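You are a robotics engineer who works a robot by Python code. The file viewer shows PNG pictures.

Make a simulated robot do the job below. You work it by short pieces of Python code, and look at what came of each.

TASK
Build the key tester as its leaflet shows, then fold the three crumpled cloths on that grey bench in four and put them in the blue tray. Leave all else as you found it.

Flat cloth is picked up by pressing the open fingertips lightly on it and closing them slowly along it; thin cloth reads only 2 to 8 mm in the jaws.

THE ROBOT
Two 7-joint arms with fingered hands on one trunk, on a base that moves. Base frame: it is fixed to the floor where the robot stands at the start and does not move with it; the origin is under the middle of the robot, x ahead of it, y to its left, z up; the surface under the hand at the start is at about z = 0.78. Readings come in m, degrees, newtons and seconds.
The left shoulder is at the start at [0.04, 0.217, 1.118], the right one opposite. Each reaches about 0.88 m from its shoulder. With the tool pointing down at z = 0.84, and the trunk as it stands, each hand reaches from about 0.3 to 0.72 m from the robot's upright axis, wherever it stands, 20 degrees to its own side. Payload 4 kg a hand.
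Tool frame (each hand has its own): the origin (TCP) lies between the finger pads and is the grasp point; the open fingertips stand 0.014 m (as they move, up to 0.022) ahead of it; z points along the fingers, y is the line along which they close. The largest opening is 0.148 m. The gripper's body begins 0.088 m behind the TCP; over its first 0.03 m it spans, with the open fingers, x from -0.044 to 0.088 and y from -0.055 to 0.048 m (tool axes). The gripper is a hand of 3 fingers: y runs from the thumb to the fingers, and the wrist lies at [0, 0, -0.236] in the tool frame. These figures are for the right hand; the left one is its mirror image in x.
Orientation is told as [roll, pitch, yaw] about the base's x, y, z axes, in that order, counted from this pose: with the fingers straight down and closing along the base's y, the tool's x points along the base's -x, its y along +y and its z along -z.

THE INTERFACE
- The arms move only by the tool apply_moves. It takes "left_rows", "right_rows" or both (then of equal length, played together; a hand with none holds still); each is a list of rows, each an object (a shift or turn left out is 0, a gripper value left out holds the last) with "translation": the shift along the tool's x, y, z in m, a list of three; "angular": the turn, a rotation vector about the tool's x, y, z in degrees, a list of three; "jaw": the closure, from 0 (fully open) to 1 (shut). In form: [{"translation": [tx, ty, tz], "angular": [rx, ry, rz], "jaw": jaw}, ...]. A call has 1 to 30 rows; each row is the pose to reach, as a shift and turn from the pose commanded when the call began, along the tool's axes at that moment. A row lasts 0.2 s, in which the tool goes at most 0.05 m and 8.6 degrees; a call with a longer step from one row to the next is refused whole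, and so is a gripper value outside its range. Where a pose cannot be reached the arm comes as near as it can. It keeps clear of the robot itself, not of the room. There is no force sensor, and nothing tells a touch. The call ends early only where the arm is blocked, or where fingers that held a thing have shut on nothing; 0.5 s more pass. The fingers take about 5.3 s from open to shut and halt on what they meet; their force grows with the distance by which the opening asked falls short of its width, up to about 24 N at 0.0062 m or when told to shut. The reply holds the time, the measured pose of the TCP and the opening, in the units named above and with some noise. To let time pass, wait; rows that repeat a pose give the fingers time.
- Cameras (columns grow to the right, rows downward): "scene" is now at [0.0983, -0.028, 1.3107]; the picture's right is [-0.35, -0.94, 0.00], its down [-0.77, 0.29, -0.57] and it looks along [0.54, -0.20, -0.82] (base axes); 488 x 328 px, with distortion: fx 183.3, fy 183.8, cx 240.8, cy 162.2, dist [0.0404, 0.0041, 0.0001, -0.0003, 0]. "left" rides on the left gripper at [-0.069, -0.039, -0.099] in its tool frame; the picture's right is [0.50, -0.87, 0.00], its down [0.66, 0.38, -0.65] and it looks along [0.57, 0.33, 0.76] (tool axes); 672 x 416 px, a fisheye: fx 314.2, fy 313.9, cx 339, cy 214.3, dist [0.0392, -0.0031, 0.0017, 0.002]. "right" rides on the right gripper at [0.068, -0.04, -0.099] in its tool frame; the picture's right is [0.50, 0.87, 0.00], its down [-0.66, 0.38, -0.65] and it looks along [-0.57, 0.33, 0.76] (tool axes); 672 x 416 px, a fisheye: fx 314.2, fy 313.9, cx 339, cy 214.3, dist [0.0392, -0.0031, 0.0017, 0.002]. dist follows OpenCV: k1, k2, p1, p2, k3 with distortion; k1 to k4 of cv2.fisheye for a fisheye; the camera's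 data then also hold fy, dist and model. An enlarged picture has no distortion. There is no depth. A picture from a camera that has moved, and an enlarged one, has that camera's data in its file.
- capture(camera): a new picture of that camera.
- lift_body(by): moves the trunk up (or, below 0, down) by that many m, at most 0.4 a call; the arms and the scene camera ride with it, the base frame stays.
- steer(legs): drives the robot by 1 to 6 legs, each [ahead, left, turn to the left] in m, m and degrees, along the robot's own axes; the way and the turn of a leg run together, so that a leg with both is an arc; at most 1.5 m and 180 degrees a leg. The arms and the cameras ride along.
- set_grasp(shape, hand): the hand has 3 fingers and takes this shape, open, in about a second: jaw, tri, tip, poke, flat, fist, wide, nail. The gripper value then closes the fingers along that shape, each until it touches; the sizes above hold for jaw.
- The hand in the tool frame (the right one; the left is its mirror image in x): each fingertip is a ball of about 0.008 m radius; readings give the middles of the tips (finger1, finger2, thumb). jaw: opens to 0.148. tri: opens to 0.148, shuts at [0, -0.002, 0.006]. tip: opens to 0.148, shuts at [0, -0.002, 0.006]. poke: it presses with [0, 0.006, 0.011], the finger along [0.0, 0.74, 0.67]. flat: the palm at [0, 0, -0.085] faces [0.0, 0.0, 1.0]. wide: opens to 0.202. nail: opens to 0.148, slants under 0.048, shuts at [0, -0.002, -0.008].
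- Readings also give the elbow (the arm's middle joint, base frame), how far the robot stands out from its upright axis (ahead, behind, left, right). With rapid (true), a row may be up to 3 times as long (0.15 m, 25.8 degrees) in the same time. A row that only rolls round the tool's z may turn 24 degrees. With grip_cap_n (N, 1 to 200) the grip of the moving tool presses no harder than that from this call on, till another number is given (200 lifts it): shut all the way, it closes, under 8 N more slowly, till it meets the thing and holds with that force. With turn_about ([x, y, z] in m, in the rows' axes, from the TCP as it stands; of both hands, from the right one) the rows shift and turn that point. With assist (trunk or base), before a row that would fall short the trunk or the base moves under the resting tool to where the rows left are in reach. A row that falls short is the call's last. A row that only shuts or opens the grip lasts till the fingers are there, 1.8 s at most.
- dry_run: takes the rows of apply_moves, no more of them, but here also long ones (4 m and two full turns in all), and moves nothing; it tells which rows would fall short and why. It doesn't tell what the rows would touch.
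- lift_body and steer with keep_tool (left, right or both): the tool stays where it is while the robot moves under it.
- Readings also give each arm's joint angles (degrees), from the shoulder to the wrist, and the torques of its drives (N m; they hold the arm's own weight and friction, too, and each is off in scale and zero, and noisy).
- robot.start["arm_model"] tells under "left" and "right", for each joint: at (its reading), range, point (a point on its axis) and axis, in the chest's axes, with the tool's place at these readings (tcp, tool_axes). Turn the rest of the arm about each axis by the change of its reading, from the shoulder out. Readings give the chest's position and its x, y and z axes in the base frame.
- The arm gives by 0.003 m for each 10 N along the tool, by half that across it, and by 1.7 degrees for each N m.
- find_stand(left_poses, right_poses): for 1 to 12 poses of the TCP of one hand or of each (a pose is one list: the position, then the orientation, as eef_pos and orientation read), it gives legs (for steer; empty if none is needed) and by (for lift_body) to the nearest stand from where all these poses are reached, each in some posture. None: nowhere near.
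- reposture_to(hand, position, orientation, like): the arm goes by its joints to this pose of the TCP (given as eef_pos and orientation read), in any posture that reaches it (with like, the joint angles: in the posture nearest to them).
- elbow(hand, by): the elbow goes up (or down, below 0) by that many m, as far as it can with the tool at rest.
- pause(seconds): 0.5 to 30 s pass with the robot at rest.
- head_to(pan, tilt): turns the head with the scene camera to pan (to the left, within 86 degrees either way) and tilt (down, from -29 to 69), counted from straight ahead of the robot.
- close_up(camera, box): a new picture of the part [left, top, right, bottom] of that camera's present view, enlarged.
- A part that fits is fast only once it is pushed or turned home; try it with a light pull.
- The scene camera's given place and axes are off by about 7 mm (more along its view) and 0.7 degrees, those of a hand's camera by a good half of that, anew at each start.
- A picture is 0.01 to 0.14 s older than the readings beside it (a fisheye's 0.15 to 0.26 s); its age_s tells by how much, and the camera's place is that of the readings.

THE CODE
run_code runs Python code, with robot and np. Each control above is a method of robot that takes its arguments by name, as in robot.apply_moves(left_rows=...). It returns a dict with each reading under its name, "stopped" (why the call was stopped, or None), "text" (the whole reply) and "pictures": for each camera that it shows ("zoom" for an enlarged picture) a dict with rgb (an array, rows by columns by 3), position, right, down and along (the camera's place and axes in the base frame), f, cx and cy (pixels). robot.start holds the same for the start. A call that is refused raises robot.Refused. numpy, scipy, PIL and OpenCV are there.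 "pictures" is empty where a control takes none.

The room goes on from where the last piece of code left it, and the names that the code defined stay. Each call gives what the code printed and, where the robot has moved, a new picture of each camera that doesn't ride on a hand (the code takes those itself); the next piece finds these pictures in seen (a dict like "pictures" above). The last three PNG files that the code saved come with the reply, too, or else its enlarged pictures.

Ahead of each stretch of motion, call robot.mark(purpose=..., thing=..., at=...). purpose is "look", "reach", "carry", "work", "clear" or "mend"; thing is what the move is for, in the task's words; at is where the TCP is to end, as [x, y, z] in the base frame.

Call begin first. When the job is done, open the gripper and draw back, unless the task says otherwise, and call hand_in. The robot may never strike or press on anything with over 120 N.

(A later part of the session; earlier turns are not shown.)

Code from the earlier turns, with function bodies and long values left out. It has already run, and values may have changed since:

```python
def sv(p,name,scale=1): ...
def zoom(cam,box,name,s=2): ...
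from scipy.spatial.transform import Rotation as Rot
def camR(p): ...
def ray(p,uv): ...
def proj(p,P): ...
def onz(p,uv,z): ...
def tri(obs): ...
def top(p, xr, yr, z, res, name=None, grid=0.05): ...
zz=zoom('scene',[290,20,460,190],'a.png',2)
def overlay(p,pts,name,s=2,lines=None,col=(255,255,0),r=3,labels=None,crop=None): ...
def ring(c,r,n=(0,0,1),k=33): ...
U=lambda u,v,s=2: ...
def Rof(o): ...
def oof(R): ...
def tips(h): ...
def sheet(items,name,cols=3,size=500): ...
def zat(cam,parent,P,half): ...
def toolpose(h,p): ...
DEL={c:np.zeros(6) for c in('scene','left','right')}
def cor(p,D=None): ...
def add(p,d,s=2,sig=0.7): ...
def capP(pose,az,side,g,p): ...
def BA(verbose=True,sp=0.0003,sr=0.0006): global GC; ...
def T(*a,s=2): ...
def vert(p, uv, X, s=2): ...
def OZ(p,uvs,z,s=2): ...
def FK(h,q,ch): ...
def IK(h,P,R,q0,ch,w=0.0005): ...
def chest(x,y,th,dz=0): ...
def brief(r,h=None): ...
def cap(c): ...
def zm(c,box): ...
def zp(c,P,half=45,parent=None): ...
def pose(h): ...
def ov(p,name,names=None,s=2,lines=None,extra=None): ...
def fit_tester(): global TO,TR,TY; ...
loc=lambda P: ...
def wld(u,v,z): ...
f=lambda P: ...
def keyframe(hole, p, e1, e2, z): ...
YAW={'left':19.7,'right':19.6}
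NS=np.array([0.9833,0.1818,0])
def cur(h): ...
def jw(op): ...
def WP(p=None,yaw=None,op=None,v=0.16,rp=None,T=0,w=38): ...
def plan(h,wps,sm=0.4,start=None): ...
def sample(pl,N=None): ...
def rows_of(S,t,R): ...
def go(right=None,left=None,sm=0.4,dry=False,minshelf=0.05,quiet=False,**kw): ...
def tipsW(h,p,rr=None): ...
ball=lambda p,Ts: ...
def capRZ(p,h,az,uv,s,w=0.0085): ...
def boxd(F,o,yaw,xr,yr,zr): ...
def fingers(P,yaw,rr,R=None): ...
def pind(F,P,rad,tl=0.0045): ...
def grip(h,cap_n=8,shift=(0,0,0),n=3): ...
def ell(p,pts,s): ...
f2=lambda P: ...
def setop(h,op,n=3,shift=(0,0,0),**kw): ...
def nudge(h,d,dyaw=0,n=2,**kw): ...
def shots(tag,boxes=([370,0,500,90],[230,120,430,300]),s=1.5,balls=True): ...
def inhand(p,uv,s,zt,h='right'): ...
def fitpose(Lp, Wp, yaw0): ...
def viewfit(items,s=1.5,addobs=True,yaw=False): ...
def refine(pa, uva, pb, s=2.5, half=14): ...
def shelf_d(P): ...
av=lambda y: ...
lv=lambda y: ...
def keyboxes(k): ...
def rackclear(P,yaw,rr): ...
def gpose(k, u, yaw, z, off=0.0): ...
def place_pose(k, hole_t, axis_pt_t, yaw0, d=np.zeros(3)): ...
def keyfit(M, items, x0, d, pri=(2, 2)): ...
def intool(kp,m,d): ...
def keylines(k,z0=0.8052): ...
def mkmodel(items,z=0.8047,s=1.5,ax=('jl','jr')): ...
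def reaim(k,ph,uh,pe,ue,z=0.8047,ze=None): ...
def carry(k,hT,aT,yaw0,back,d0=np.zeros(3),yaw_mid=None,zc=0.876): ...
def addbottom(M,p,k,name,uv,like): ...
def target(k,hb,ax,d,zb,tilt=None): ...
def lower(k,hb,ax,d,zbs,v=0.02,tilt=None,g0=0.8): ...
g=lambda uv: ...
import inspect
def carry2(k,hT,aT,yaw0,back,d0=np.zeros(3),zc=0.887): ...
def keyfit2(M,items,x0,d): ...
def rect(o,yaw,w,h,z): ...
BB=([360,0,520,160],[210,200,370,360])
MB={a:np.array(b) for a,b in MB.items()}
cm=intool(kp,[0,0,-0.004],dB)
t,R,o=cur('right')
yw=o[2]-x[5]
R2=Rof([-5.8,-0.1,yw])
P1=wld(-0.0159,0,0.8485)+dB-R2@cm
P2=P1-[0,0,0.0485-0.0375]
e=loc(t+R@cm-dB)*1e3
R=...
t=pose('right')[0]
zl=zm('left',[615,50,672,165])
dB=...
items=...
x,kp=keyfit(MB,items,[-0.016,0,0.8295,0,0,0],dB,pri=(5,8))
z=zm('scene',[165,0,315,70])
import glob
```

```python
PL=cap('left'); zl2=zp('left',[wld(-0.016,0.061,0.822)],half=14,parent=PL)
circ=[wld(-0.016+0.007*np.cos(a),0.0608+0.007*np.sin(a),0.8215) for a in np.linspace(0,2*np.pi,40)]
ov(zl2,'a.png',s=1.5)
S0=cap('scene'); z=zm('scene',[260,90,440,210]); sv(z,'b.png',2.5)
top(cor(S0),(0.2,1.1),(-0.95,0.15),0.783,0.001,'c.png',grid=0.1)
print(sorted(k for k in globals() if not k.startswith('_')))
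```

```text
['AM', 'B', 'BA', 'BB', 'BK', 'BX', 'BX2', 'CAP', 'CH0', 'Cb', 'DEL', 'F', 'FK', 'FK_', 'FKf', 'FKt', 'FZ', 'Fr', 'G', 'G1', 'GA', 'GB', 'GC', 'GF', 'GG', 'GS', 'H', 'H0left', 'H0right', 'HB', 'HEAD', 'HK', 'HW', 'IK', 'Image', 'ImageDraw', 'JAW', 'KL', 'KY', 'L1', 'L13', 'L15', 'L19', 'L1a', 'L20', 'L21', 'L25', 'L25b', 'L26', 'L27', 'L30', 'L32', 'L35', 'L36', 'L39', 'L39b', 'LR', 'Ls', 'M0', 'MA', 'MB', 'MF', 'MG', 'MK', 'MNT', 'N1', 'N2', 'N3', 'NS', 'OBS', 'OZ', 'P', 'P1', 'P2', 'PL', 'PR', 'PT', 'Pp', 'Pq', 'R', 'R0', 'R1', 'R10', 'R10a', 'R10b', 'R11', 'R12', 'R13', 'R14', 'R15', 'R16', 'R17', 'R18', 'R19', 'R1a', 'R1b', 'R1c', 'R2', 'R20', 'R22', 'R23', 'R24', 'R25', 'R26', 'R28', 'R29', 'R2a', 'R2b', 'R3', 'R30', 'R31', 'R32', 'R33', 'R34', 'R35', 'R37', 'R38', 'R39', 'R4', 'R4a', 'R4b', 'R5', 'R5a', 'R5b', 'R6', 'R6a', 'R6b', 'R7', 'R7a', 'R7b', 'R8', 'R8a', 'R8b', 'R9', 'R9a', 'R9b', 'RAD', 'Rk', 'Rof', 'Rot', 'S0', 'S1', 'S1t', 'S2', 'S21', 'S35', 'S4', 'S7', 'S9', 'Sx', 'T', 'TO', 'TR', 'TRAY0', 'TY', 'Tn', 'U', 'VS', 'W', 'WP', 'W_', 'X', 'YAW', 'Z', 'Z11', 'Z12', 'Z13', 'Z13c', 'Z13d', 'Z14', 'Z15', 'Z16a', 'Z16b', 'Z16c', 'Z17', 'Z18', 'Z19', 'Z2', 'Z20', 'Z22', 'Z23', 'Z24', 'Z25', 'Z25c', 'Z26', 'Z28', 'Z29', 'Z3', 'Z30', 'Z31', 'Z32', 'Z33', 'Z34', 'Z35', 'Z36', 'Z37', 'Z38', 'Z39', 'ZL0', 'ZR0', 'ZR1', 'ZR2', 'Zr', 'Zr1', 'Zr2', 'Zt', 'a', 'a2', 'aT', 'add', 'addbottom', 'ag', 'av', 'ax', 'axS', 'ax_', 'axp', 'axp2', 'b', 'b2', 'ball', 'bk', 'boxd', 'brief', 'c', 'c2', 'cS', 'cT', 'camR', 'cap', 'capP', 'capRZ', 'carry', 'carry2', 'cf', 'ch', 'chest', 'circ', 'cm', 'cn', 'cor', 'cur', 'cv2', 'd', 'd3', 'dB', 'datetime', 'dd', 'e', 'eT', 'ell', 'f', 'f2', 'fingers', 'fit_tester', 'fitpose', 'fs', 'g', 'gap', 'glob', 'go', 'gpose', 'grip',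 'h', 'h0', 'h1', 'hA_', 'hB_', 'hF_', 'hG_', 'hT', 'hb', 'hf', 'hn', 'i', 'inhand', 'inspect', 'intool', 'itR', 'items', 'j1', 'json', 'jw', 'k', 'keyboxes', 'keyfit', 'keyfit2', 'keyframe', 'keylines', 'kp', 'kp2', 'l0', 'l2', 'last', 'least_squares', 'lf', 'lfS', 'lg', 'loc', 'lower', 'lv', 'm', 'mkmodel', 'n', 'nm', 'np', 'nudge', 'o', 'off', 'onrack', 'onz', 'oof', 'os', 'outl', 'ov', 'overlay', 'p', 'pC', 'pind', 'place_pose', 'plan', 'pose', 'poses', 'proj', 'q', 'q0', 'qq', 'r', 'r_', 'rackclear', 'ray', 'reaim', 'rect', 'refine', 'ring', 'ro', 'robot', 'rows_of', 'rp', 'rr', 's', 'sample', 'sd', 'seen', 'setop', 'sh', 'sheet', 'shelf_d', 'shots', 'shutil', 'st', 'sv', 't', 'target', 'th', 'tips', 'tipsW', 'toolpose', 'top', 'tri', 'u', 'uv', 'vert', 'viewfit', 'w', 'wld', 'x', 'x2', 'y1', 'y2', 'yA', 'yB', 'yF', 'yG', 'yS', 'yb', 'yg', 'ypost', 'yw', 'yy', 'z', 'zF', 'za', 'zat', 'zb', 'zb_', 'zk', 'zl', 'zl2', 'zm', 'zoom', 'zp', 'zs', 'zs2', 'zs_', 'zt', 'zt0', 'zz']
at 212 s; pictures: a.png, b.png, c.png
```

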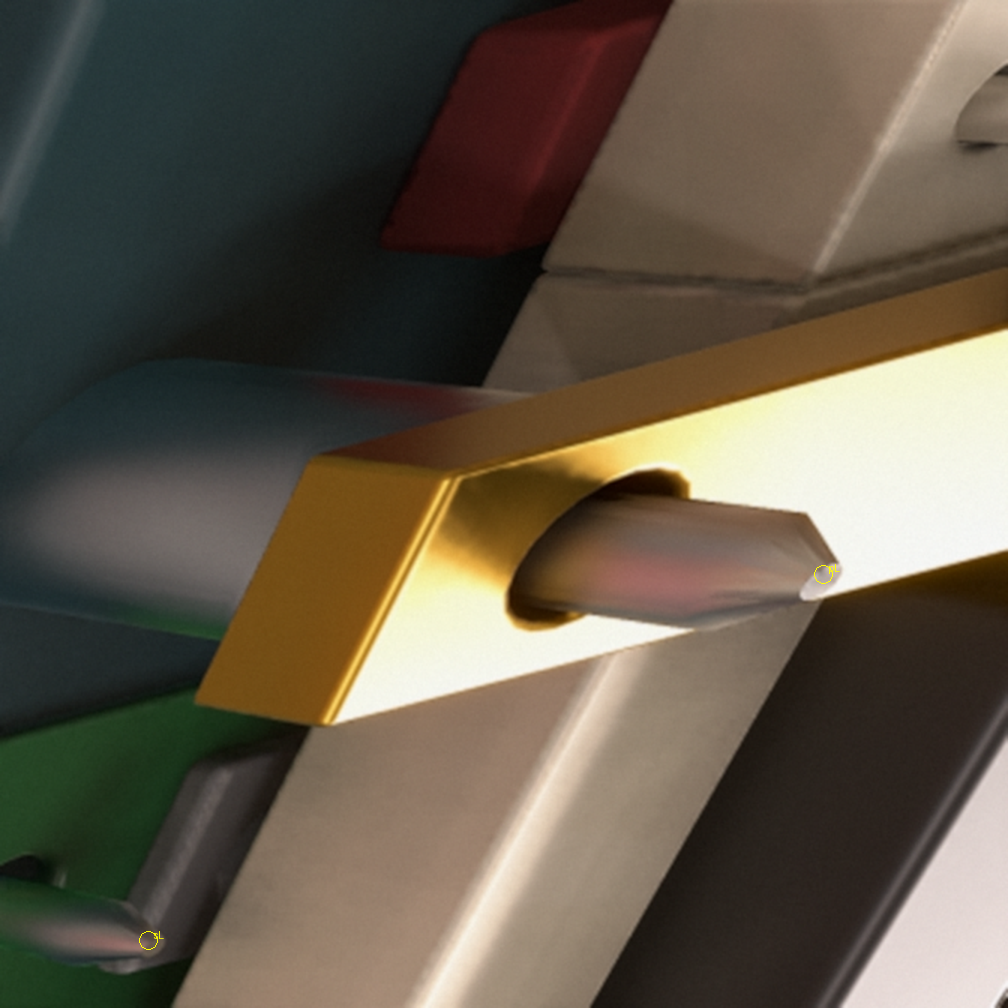

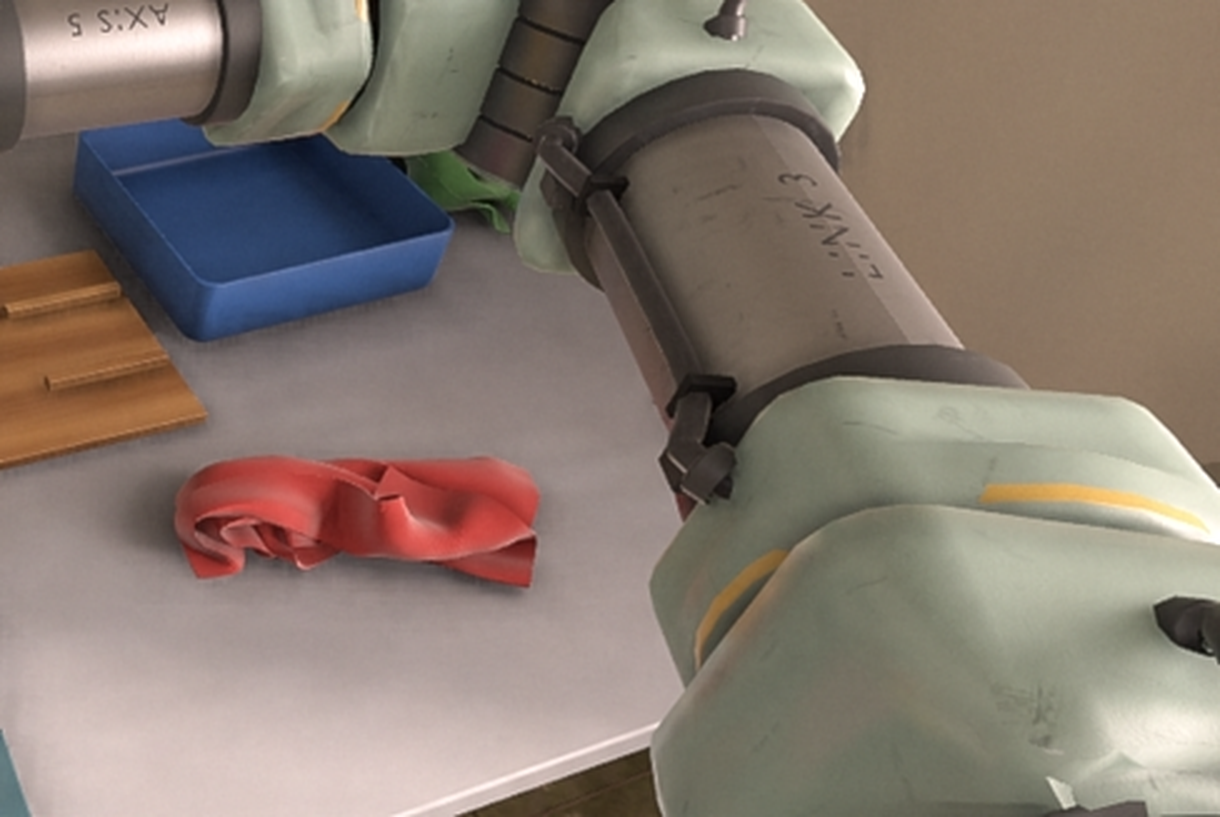

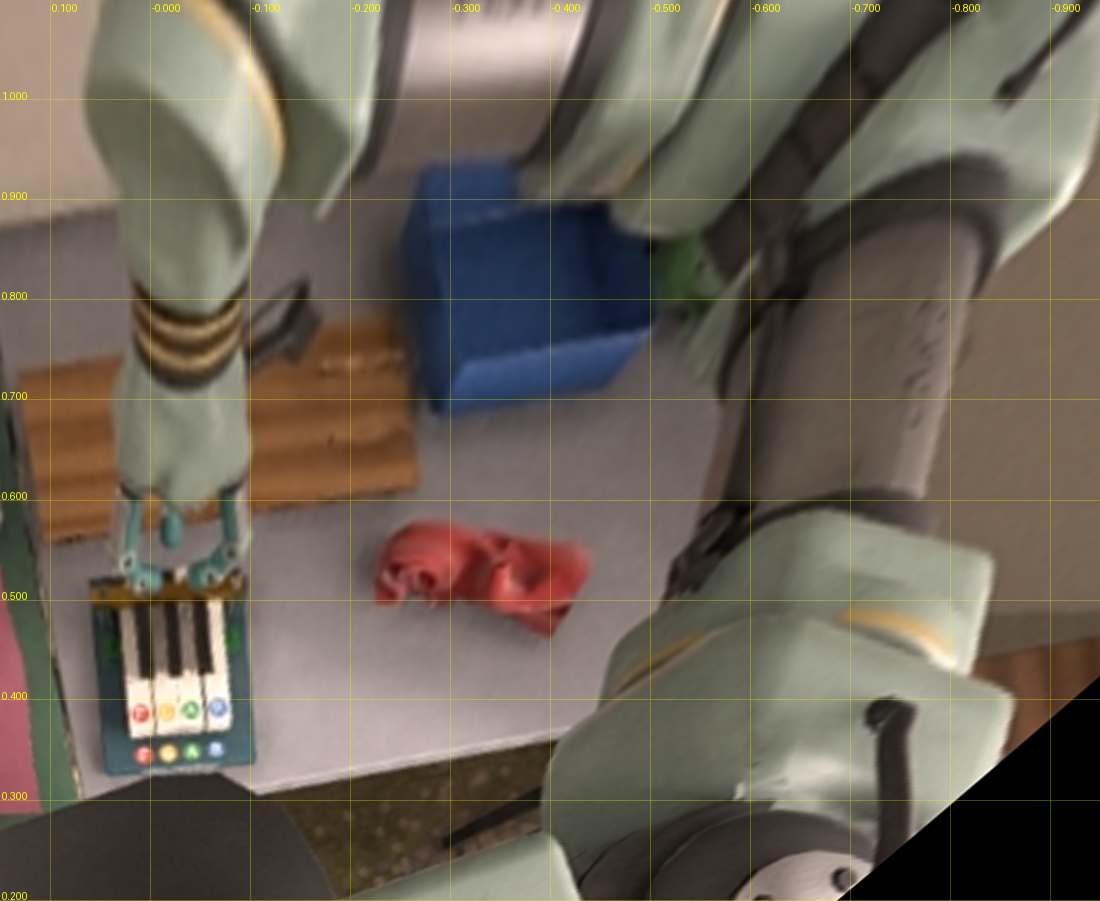

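```python
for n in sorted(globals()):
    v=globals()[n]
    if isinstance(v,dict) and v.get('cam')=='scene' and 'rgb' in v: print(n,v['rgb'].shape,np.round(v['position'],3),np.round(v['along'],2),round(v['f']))
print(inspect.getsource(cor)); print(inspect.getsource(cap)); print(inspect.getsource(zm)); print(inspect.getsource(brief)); print(DEL)
print(robot.pause(seconds=0.5)['text'])
```

```text
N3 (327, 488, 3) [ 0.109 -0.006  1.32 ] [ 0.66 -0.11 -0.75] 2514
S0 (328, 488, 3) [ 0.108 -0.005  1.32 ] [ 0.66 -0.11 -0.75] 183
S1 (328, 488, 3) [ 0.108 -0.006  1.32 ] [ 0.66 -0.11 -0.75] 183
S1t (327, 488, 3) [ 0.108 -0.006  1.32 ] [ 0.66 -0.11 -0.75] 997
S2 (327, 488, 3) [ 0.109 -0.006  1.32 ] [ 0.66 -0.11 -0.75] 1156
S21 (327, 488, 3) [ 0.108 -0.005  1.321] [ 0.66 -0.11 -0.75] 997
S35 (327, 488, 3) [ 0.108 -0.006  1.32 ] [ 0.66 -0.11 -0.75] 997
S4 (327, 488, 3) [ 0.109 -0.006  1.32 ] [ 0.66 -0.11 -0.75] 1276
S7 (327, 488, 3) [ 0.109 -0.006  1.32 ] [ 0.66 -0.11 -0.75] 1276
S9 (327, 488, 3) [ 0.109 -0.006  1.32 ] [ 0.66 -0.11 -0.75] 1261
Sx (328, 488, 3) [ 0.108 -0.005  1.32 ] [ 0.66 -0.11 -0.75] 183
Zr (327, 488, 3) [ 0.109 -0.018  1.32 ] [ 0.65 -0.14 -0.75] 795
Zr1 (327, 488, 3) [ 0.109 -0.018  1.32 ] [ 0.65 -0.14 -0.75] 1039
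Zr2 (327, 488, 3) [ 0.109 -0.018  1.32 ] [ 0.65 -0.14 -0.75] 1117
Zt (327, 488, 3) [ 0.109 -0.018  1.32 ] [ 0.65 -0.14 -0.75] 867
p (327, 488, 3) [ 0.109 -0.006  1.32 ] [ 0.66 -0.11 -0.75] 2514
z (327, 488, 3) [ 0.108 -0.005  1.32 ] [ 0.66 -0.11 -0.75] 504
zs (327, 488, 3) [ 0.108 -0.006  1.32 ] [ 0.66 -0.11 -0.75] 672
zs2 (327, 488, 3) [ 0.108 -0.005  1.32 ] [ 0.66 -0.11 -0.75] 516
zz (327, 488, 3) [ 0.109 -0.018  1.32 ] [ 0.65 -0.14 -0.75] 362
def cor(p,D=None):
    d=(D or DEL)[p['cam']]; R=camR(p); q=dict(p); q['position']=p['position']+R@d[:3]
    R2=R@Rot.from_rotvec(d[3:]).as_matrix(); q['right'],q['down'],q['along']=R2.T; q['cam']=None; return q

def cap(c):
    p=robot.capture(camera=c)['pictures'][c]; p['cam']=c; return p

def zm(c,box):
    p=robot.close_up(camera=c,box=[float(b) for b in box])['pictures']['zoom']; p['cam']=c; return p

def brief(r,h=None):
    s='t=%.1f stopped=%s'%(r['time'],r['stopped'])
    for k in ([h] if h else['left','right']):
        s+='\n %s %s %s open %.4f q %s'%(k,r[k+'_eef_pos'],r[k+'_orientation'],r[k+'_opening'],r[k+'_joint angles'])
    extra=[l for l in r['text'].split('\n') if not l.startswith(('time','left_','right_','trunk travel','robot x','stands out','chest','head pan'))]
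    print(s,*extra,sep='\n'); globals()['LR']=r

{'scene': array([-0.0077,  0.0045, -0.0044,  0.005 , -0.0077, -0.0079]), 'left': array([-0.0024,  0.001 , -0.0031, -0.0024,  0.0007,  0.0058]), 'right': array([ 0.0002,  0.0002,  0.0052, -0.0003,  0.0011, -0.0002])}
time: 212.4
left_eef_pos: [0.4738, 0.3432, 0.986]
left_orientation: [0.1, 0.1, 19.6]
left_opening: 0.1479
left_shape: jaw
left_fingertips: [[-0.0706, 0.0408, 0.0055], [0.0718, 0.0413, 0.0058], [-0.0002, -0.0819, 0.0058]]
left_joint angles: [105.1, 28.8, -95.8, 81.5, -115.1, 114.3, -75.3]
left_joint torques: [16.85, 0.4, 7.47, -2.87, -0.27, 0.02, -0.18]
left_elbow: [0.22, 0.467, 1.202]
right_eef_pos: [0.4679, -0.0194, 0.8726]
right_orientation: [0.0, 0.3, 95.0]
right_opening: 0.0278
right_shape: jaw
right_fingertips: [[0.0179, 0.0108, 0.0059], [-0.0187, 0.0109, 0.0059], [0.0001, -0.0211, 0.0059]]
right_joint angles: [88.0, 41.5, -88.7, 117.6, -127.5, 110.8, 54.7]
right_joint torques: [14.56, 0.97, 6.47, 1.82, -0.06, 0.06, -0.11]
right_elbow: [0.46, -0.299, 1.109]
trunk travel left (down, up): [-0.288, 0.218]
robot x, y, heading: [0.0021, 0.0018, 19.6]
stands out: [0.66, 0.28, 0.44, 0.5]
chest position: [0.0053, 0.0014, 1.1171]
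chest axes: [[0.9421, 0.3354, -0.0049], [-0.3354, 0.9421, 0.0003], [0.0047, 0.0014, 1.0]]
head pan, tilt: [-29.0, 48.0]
at 212 s; pictures: scene
```

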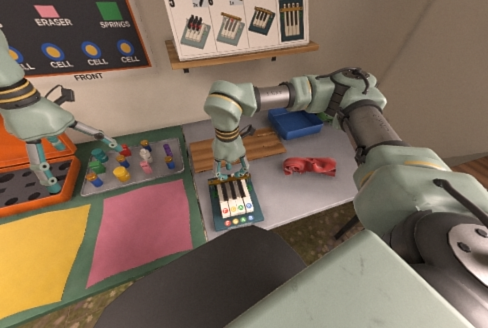

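```python
p0=robot.start['pictures']['scene']; p0['cam']='scene'; sv(p0,'a.png',2.5)
sv(zz,'b.png',2.5)
top(cor(p0),(-0.3,1.1),(-1.2,0.2),0.783,0.0013,'c.png',grid=0.1)
```

```text
at 212 s; pictures: a.png, b.png, c.png
```

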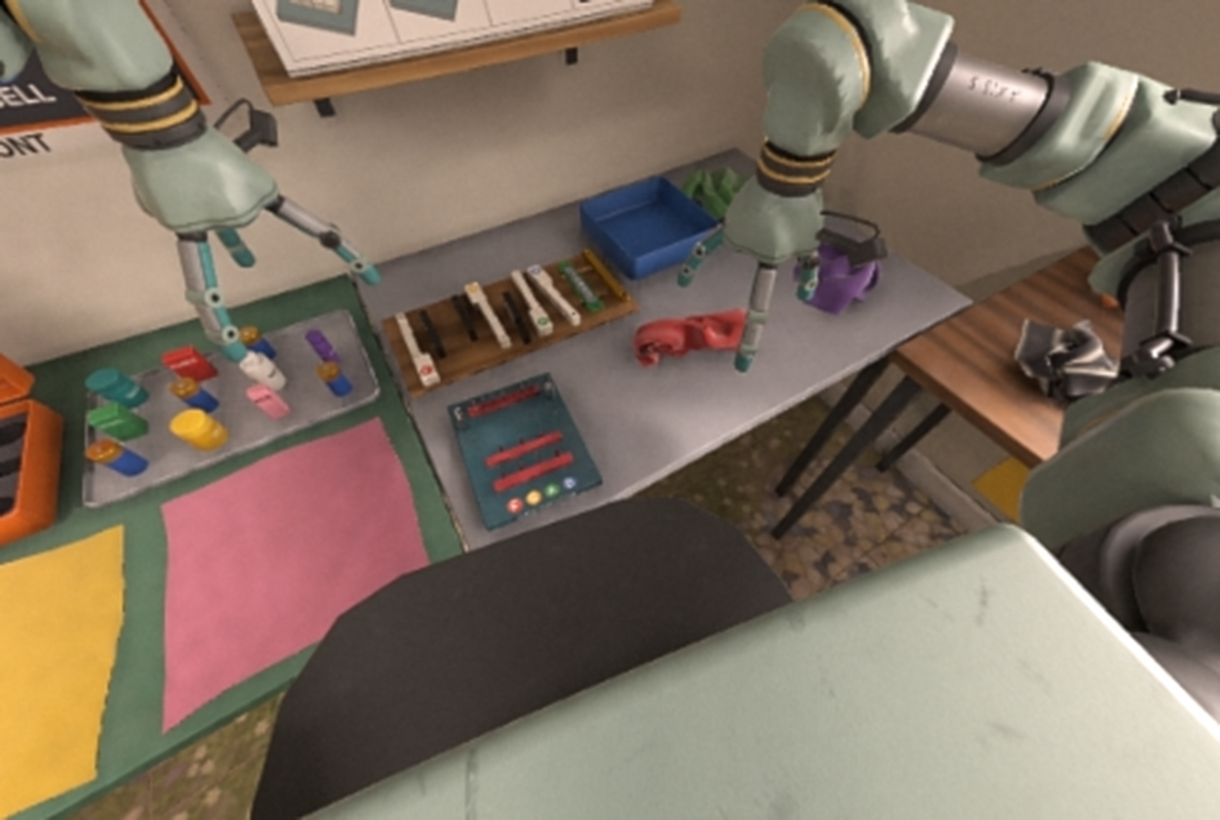

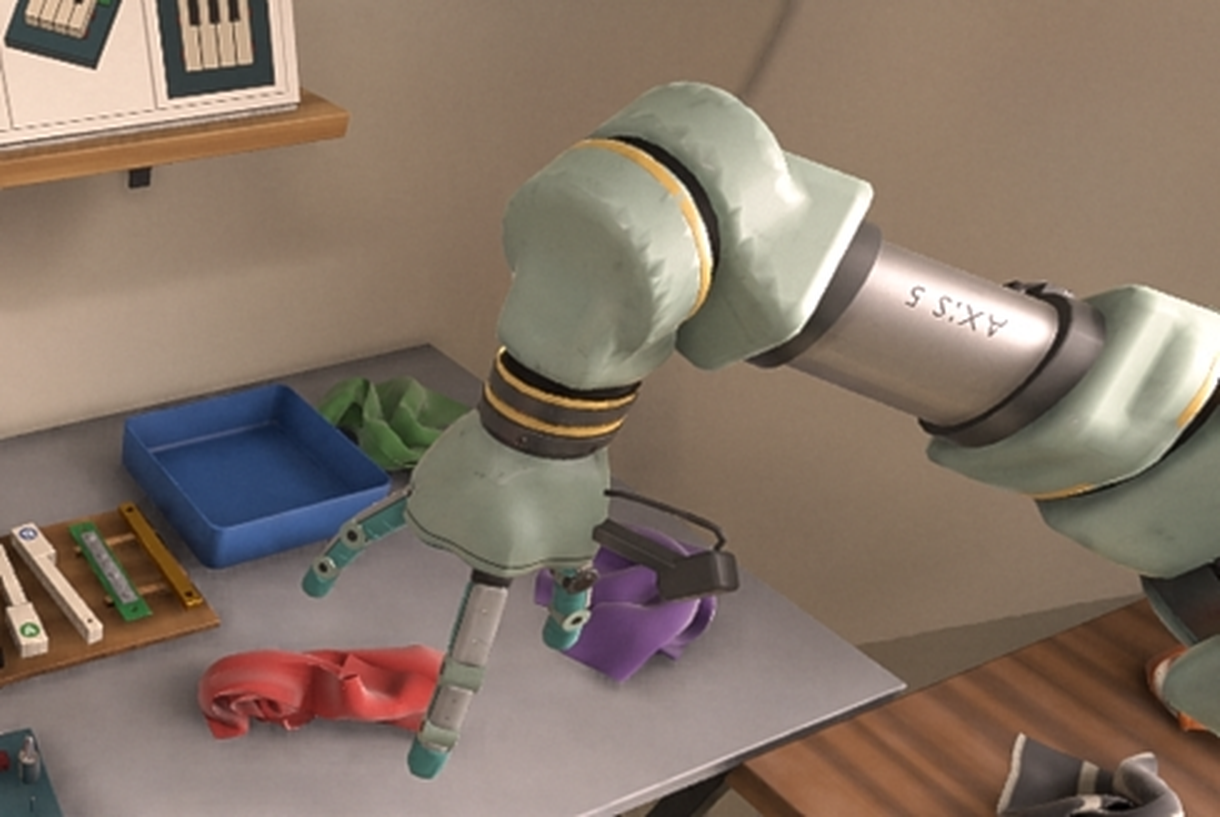

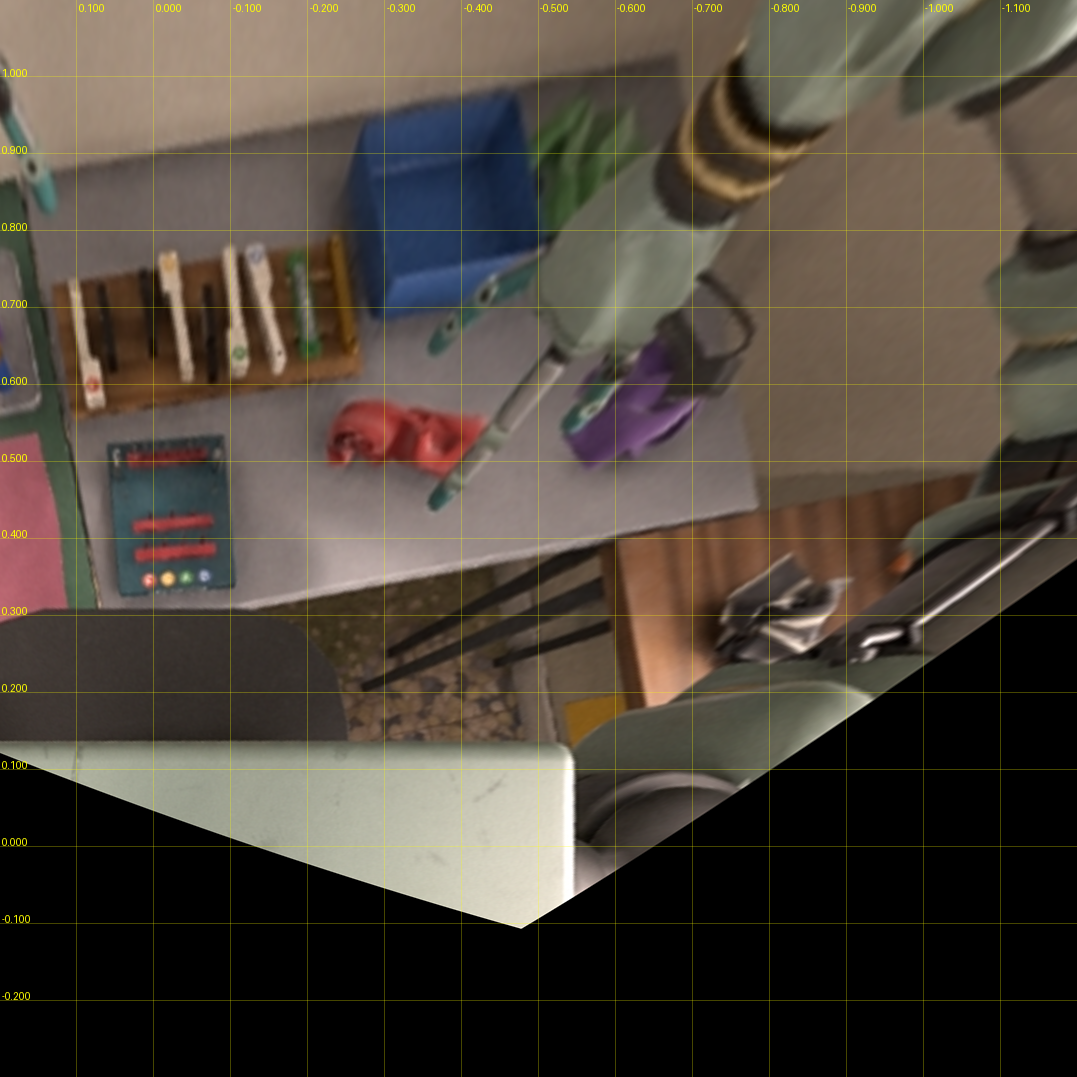

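```python
LS=np.array([-0.1818,0.9833,0])
def st_(P): P=np.array(P,float); return np.stack([P@NS,P@LS,P[...,2]],-1)
def W3(s,t,z): return s*NS+t*LS+np.array([0,0,z])
print(NS)
print('legs',np.round(st_(OZ(p0,[(778,537),(780,492),(881,470)],0.0,2.5)),3))
for z in (0.783,0.74,0.70): print(z,np.round(st_(OZ(p0,[(895,353),(1050,455),(1085,248)],z,2.5)),3).tolist())
print('bench',np.round(st_(OZ(p0,[(973,301),(737,149),(470,551)],0.783,2.5)),3))
print('tray',np.round(st_(OZ(p0,[(583,203),(662,177),(718,222),(632,253)],0.8285,2.5)),3))
print('rack',np.round(st_(OZ(p0,[(637,305),(592,250),(413,393)],0.789,2.5)),3))
print('tester',np.round(st_(OZ(p0,[(603,481),(549,376)],0.795,2.5)),3))
print('red',np.round(st_(OZ(S0,[(283,174),(335,175)],0.785,1)),3))
print('purple',np.round(st_(OZ(p0,[(835,315),(838,280)],0.79,2.5)),3),'green',np.round(st_(OZ(p0,[(712,195)],0.80,2.5)),3))
print(robot.start['arm_model'])
```

```text
[0.9833 0.1818 0.    ]
legs [[ 0.238 -0.709  0.   ]
 [ 0.341 -0.812  0.   ]
 [ 0.241 -1.137  0.   ]]
0.783 [[0.276, -0.656, 0.783], [0.063, -0.676, 0.783], [0.281, -1.127, 0.783]]
0.74 [[0.292, -0.706, 0.74], [0.061, -0.728, 0.74], [0.296, -1.215, 0.74]]
0.7 [[0.306, -0.753, 0.7], [0.059, -0.777, 0.7], [0.311, -1.298, 0.7]]
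bench [[ 0.291 -0.852  0.783]
 [ 0.881 -0.852  0.783]
 [ 0.316  0.01   0.783]]
tray [[ 0.805 -0.41   0.828]
 [ 0.805 -0.587  0.828]
 [ 0.63  -0.588  0.828]
 [ 0.634 -0.41   0.828]]
rack [[ 0.559 -0.374  0.789]
 [ 0.723 -0.382  0.789]
 [ 0.566 -0.001  0.789]]
tester [[ 0.309 -0.163  0.795]
 [ 0.493 -0.18   0.795]]
red [[ 0.451 -0.304  0.785]
 [ 0.385 -0.482  0.785]]
purple [[ 0.377 -0.633  0.79 ]
 [ 0.435 -0.701  0.79 ]] green [[ 0.74  -0.667  0.8  ]]
{'left': {'at': [105.06, 28.73, -95.81, 81.4, -115.12, 114.28, -75.32], 'range': [[-66.0, 170.0], [-23.0, 147.0], [-147.0, 147.0], [2.0, 144.0], [-164.0, 164.0], [-164.0, 164.0], [-172.0, 172.0]], 'point': [[0.0349, 0.1473, 0.0009], [0.0349, 0.2175, 0.0008], [0.1276, 0.2702, 0.0262], [0.3585, 0.3669, 0.0862], [0.4355, 0.3148, 0.0986], [0.5505, 0.1655, 0.1107], [0.551, 0.1654, 0.0557]], 'axis': [[0.0, -1.0, 0.0008], [-0.2643, 0.0008, 0.9644], [-0.8457, -0.4809, -0.2314], [0.216, 0.0879, -0.9724], [-0.6089, 0.7907, -0.0638], [0.2145, 0.8382, 0.5014], [-0.0084, 0.0007, 1.0]], 'slides': [False, False, False, False, False, False, False], 'tcp': [0.5525, 0.1653, -0.125], 'tool_axes': [[-1.0, -0.0009, -0.0084], [-0.0009, 1.0, -0.0007], [0.0084, -0.0007, -1.0]]}, 'right': {'at': [87.47, 60.84, -74.21, 117.79, -130.76, 128.33, 101.4], 'range': [[-66.0, 170.0], [-23.0, 147.0], [-147.0, 147.0], [2.0, 144.0], [-164.0, 164.0], [-164.0, 164.0], [-172.0, 172.0]], 'point': [[0.0349, -0.1455, 0.0011], [0.0349, -0.2156, 0.0012], [0.0883, -0.3113, -0.0009], [0.2383, -0.5205, 0.0015], [0.3098, -0.4641, 0.0239], [0.4091, -0.3088, 0.0654], [0.4095, -0.3088, 0.0104]], 'axis': [[0.0, -1.0, 0.0008], [-0.0396, -0.0008, -0.9992], [0.4869, -0.8733, -0.0186], [-0.1994, -0.1318, 0.971], [0.5253, 0.8221, 0.2195], [-0.167, 0.849, -0.5013], [0.0084, 0.0003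, -1.0]], 'slides': [False, False, False, False, False, False, False], 'tcp': [0.4111, -0.3087, -0.1703], 'tool_axes': [[-1.0, -0.0001, -0.0084], [-0.0002, 1.0, 0.0003], [0.0084, 0.0003, -1.0]]}}
at 212 s; pictures: none, as the robot has not moved
```

```python
BY=np.degrees(np.arctan2(NS[1],NS[0]))
hd=19.6; Rh=Rot.from_euler('z',hd,degrees=True).as_matrix()
t=pose('right')[0]
Pr=Rh@np.array([0.43,-0.33,0.99])
robot.mark(purpose='clear',thing='key tester',at=Pr.tolist())
go(right=[WP(t+[0,0,0.04],v=0.12),WP(Pr,hd+50,op=0.06,v=0.16)])
goal=W3(0.0,-0.34,0)[:2]-np.array([0.0021,0.0018]); leg=Rh[:2,:2].T@goal; print(leg)
robot.mark(purpose='reach',thing='red cloth',at=W3(0.43,-0.40,0.80).tolist())
# straight slide along the bench first, turning on the way
a=np.radians(BY-hd); M=np.array([[np.sin(a)/a,-(1-np.cos(a))/a],[(1-np.cos(a))/a,np.sin(a)/a]]); print(np.linalg.solve(M,leg))
r=robot.steer(legs=[[float(leg[0]),float(leg[1]),float(BY-hd)]]); print(r['text'])
```

```text
right rows 10 shelf 0.207
t=214.8 stopped=None
 right [0.5157, -0.1675, 0.9888] [0.3, 0.1, 69.7] open 0.0601 q [104.5, 61.7, -88.1, 111.9, -122.3, 125.8, 47.0]
right joints allow a turn about the tool's z of: [150.0, -220.0]
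right err mm [ 0.6 -1.3 -1.1] deg [0.22 0.01 0.07] tips [[0.0331, 0.0184, 0.0064], [-0.0327, 0.0187, 0.0059], [0.0003, -0.0385, 0.0058]]
[-0.0565 -0.3367]
[-0.0296 -0.3405]
time: 217.6
left_eef_pos: [0.5545, -0.0726, 0.9865]
left_orientation: [0.2, 0.1, 10.7]
left_opening: 0.1479
left_shape: jaw
left_fingertips: [[-0.0706, 0.0408, 0.0055], [0.0718, 0.0413, 0.0058], [-0.0002, -0.0819, 0.0058]]
left_joint angles: [105.1, 28.7, -95.9, 81.4, -115.1, 114.3, -75.3]
left_joint torques: [16.9, 0.46, 7.3, -3.26, -0.29, 0.01, -0.23]
left_elbow: [0.323, 0.091, 1.202]
right_eef_pos: [0.5165, -0.5822, 0.9887]
right_orientation: [0.3, 0.1, 60.8]
right_opening: 0.0602
right_shape: jaw
right_fingertips: [[0.0331, 0.0184, 0.0064], [-0.0327, 0.0187, 0.0059], [0.0003, -0.0385, 0.0058]]
right_joint angles: [104.5, 61.6, -88.2, 111.9, -122.3, 125.9, 47.0]
right_joint torques: [11.87, -1.99, 6.23, 0.35, -0.04, 0.02, -0.11]
right_elbow: [0.359, -0.808, 1.169]
trunk travel left (down, up): [-0.288, 0.218]
robot x, y, heading: [0.0342, -0.3326, 11.0]
stands out: [0.66, 0.28, 0.44, 0.59]
chest position: [0.0383, -0.3373, 1.1171]
chest axes: [[0.9827, 0.185, -0.0043], [-0.185, 0.9827, 0.0018], [0.0046, -0.001, 1.0]]
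head pan, tilt: [-29.0, 48.0]
at 218 s; pictures: scene
```

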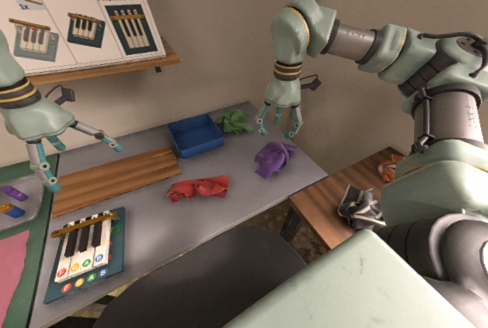

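```python
YAW['left']=10.7; YAW['right']=60.8
S0=cap('scene')
def zs_at(P,half,c='scene',parent=None):
    parent=parent or cap(c); uv=proj(cor(parent),[P])[0]; H_,Wd=parent['rgb'].shape[:2]; hw=half*Wd/H_ if c=='scene' else half
    return zm(c,[max(0,uv[0]-hw),max(0,uv[1]-half),min(Wd,uv[0]+hw),min(H_,uv[1]+half)])
zr=zs_at(W3(0.44,-0.40,0.79),27); sv(zr,'a.png',2.5)
PRr=cap('right'); sv(PRr,'b.png',1.6); PLl=cap('left'); sv(PLl,'c.png',1.6)
```

```text
at 218 s; pictures: a.png, b.png, c.png
```

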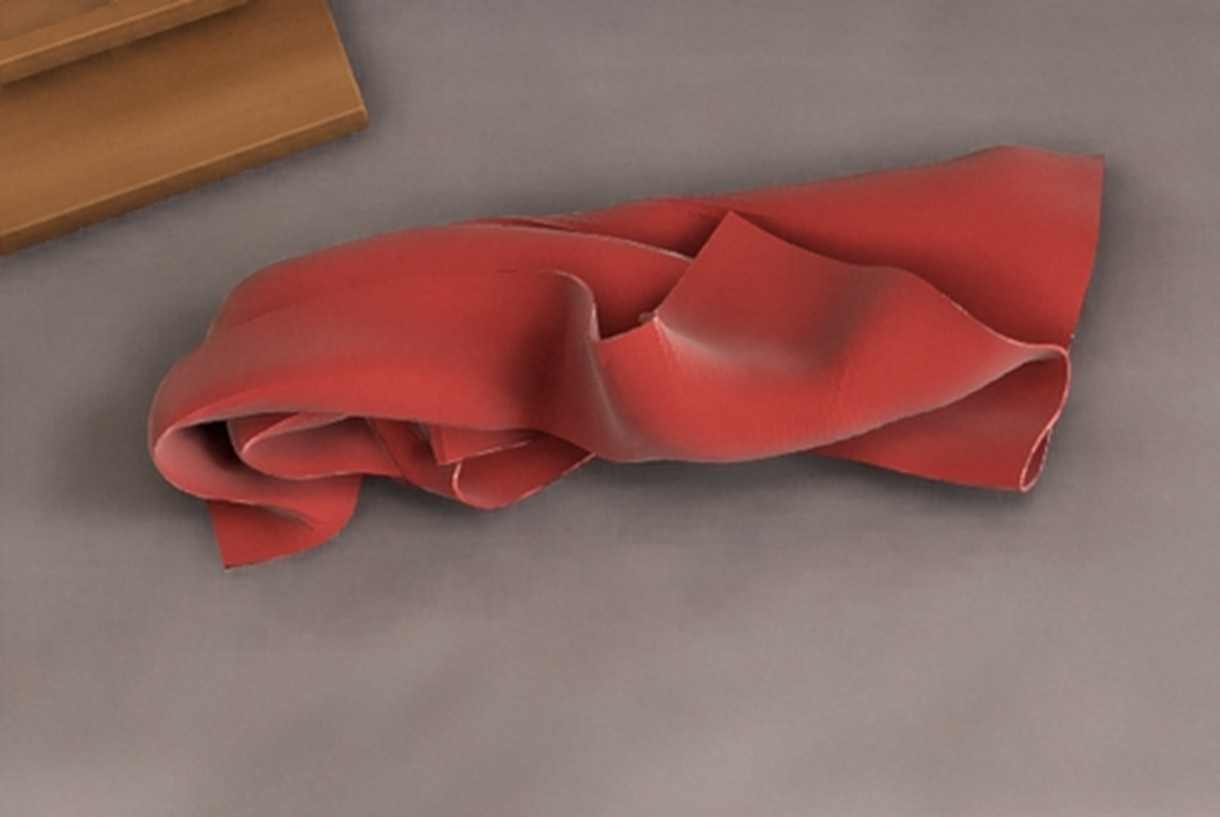

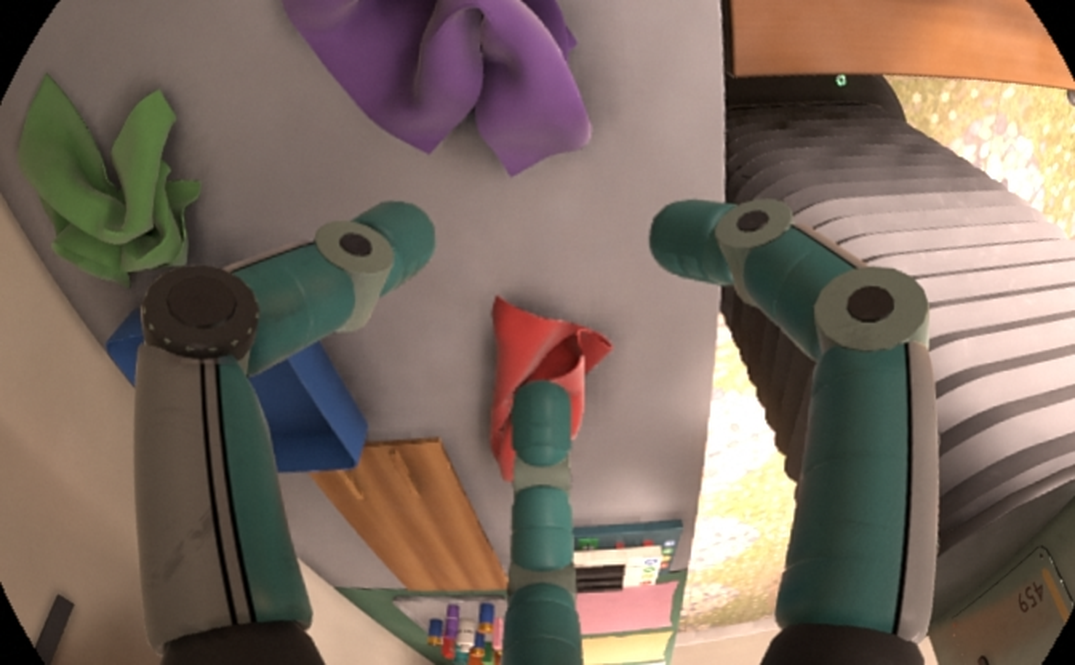

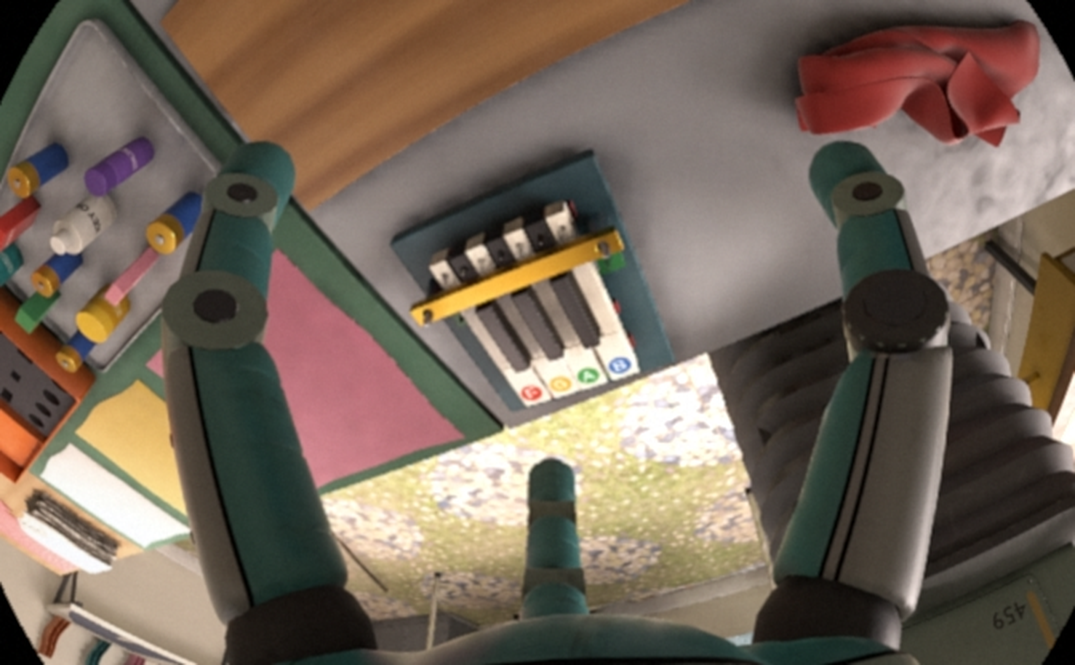

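```python
zrl=zm('left',[490,0,660,120]); sv(zrl,'a.png',1.6)
zrr=zm('right',[290,175,400,285]); sv(zrr,'b.png',1.5)
print(zrl['rgb'].shape,zrr['rgb'].shape)
```

```text
(672, 672, 3) (672, 672, 3)
at 218 s; pictures: a.png, b.png
```

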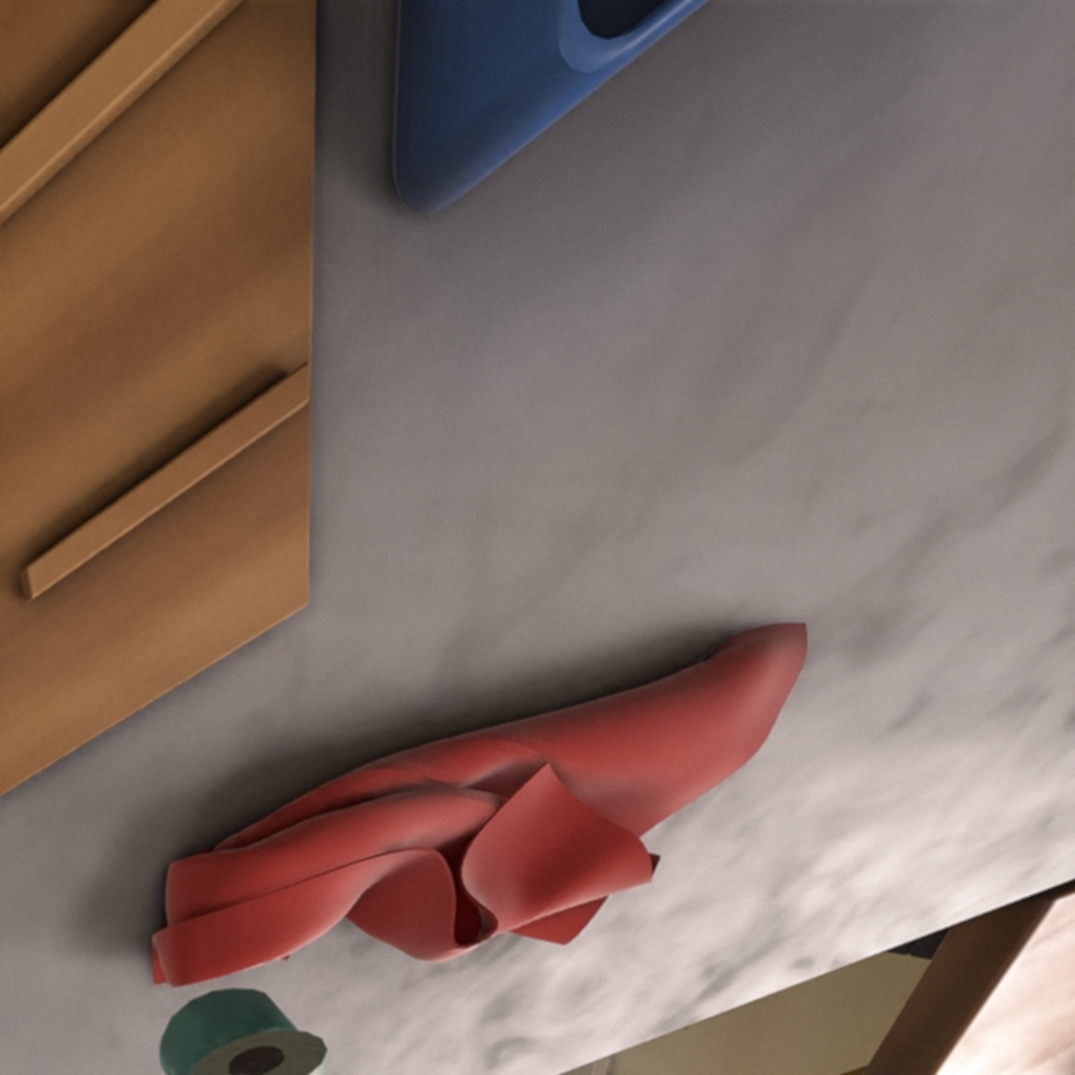

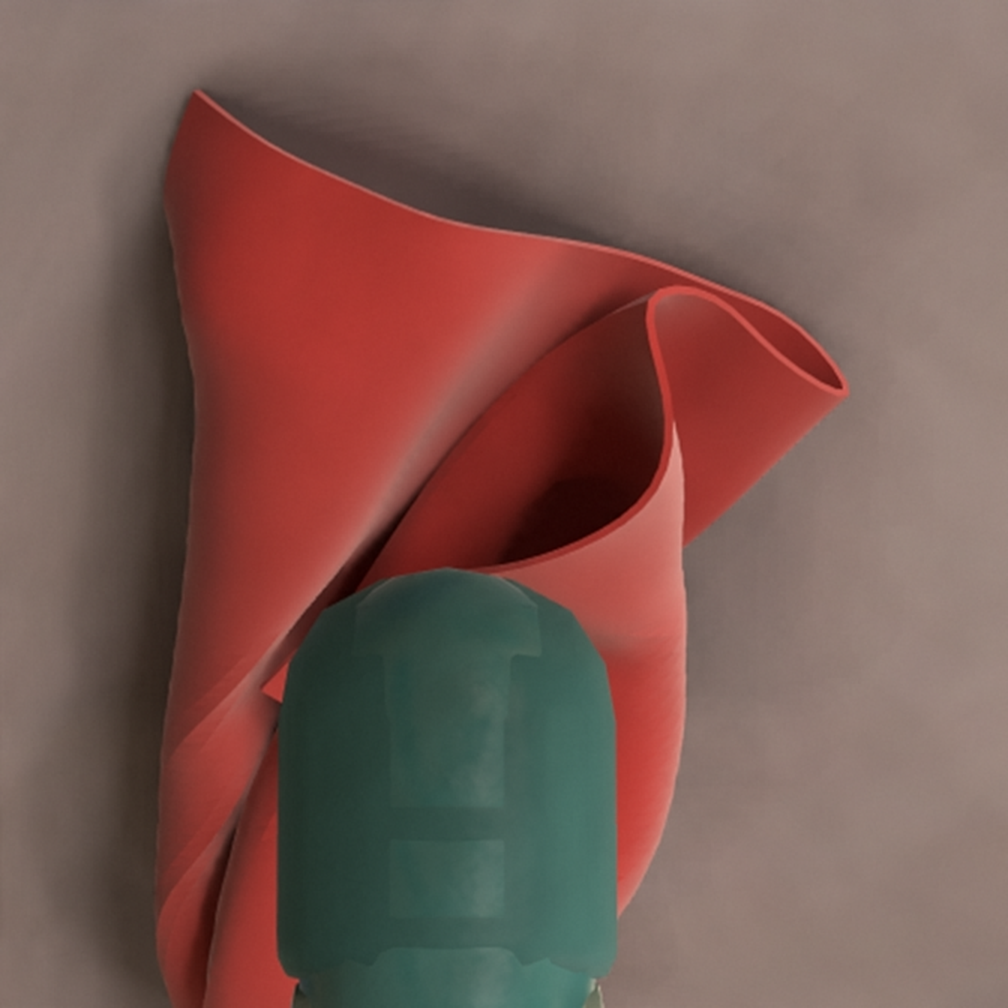

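```python
def T3(*obs,name=''):
    X,e=tri([(cor(p),U(uv[0],uv[1],s)) for p,s,uv in obs]); print(name,np.round(st_(X),4),'err mm',np.round(e*1e3,1)); return st_(X)
def curve3(a,b):
    # a,b: (pic,scale,polyline); 3D points of a's vertices on b's polyline
    pa,sa,la=a; pb,sb,lb=b; qa,qb=cor(pa),cor(pb)
    lb=np.array(lb,float); db=np.vstack([np.linspace(lb[i],lb[i+1],30) for i in range(len(lb)-1)])
    rb=ray(qb,[U(u,v,sb) for u,v in db]); out=[]
    for u,v in la:
        ra=ray(qa,[U(u,v,sa)])[0]; n=np.cross(ra,qb['position']-qa['position']); n/=np.linalg.norm(n); e=rb@n
        idx=np.where(np.sign(e[1:])!=np.sign(e[:-1]))[0]; 
        if len(idx)==0: idx=[np.argmin(abs(e))]
        c=[np.round(st_(tri([(qa,U(u,v,sa)),(qb,U(*db[i],sb))])[0]),3).tolist() for i in idx]; print((u,v),c); out.append(c)
    return out
cA=T3((zr,2.5,(1104,155)),(zrl,1.6,(805,624)),(zrr,1.5,(196,90)),name='A')
cB=T3((zr,2.5,(730,211)),(zrl,1.6,(547,764)),(zrr,1.5,(262,690)),name='B')
T3((zr,2.5,(1026,491)),(zrr,1.5,(848,393)),name='fold')
T3((zr,2.5,(1064,348)),(zrr,1.5,(664,290)),(zrl,1.6,(651,880)),name='loop')
T3((zr,2.5,(367,122)),(zrl,1.6,(308,604)),name='rack corner')
_=curve3((zr,2.5,[(770,236),(830,260),(900,270),(960,305),(1010,338)]),(zrl,1.6,[(547,764),(575,796),(610,820),(638,838),(650,860),(651,880)]))
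_=curve3((zr,2.5,[(710,238),(690,264),(665,300),(655,317),(600,341)]),(zrl,1.6,[(547,764),(510,800),(475,835),(462,870),(470,895),(495,920),(490,938),(465,948)]))
_=curve3((zr,2.5,[(1060,152),(1010,147),(940,163),(850,177)]),(zrl,1.6,[(805,624),(770,627),(735,640),(705,660),(640,688),(560,715),(470,735)]))
_=curve3((zr,2.5,[(1100,200),(1095,250),(1083,300),(1072,340)]),(zrr,1.5,[(196,90),(260,140),(330,175),(430,215),(520,235),(600,248),(680,272),(770,305)]))
```

```text
A [ 0.4578 -0.5324  0.7816] err mm [1.3 0.7 1.1]
B [ 0.4669 -0.4424  0.8053] err mm [0.8 0.7 0.8]
fold [ 0.3772 -0.4734  0.7903] err mm [0.1 0.1]
loop [ 0.3989 -0.4961  0.7966] err mm [3.5 4.5 5. ]
rack corner [ 0.5504 -0.3773  0.7864] err mm [1.5 1.5]
(770, 236) [[0.462, -0.449, 0.798]]
(830, 260) [[0.449, -0.458, 0.798]]
(900, 270) [[0.429, -0.468, 0.811], [0.419, -0.466, 0.825]]
(960, 305) [[0.423, -0.479, 0.799], [0.411, -0.475, 0.816]]
(1010, 338) [[0.418, -0.488, 0.785]]
(710, 238) [[0.462, -0.435, 0.806]]
(690, 264) [[0.457, -0.428, 0.806]]
(665, 300) [[0.449, -0.42, 0.808]]
(655, 317) [[0.441, -0.416, 0.814], [0.434, -0.415, 0.823], [0.429, -0.414, 0.831]]
(600, 341) [[0.427, -0.403, 0.834]]
(1060, 152) [[0.463, -0.522, 0.784]]
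(1010, 147) [[0.466, -0.51, 0.789]]
(940, 163) [[0.468, -0.493, 0.792]]
(850, 177) [[0.472, -0.472, 0.795]]
(1100, 200) [[0.442, -0.522, 0.789]]
(1095, 250) [[0.427, -0.514, 0.791]]
(1083, 300) [[0.419, -0.507, 0.787]]
(1072, 340) [[0.413, -0.501, 0.783]]
at 218 s; pictures: none, as the robot has not moved
```

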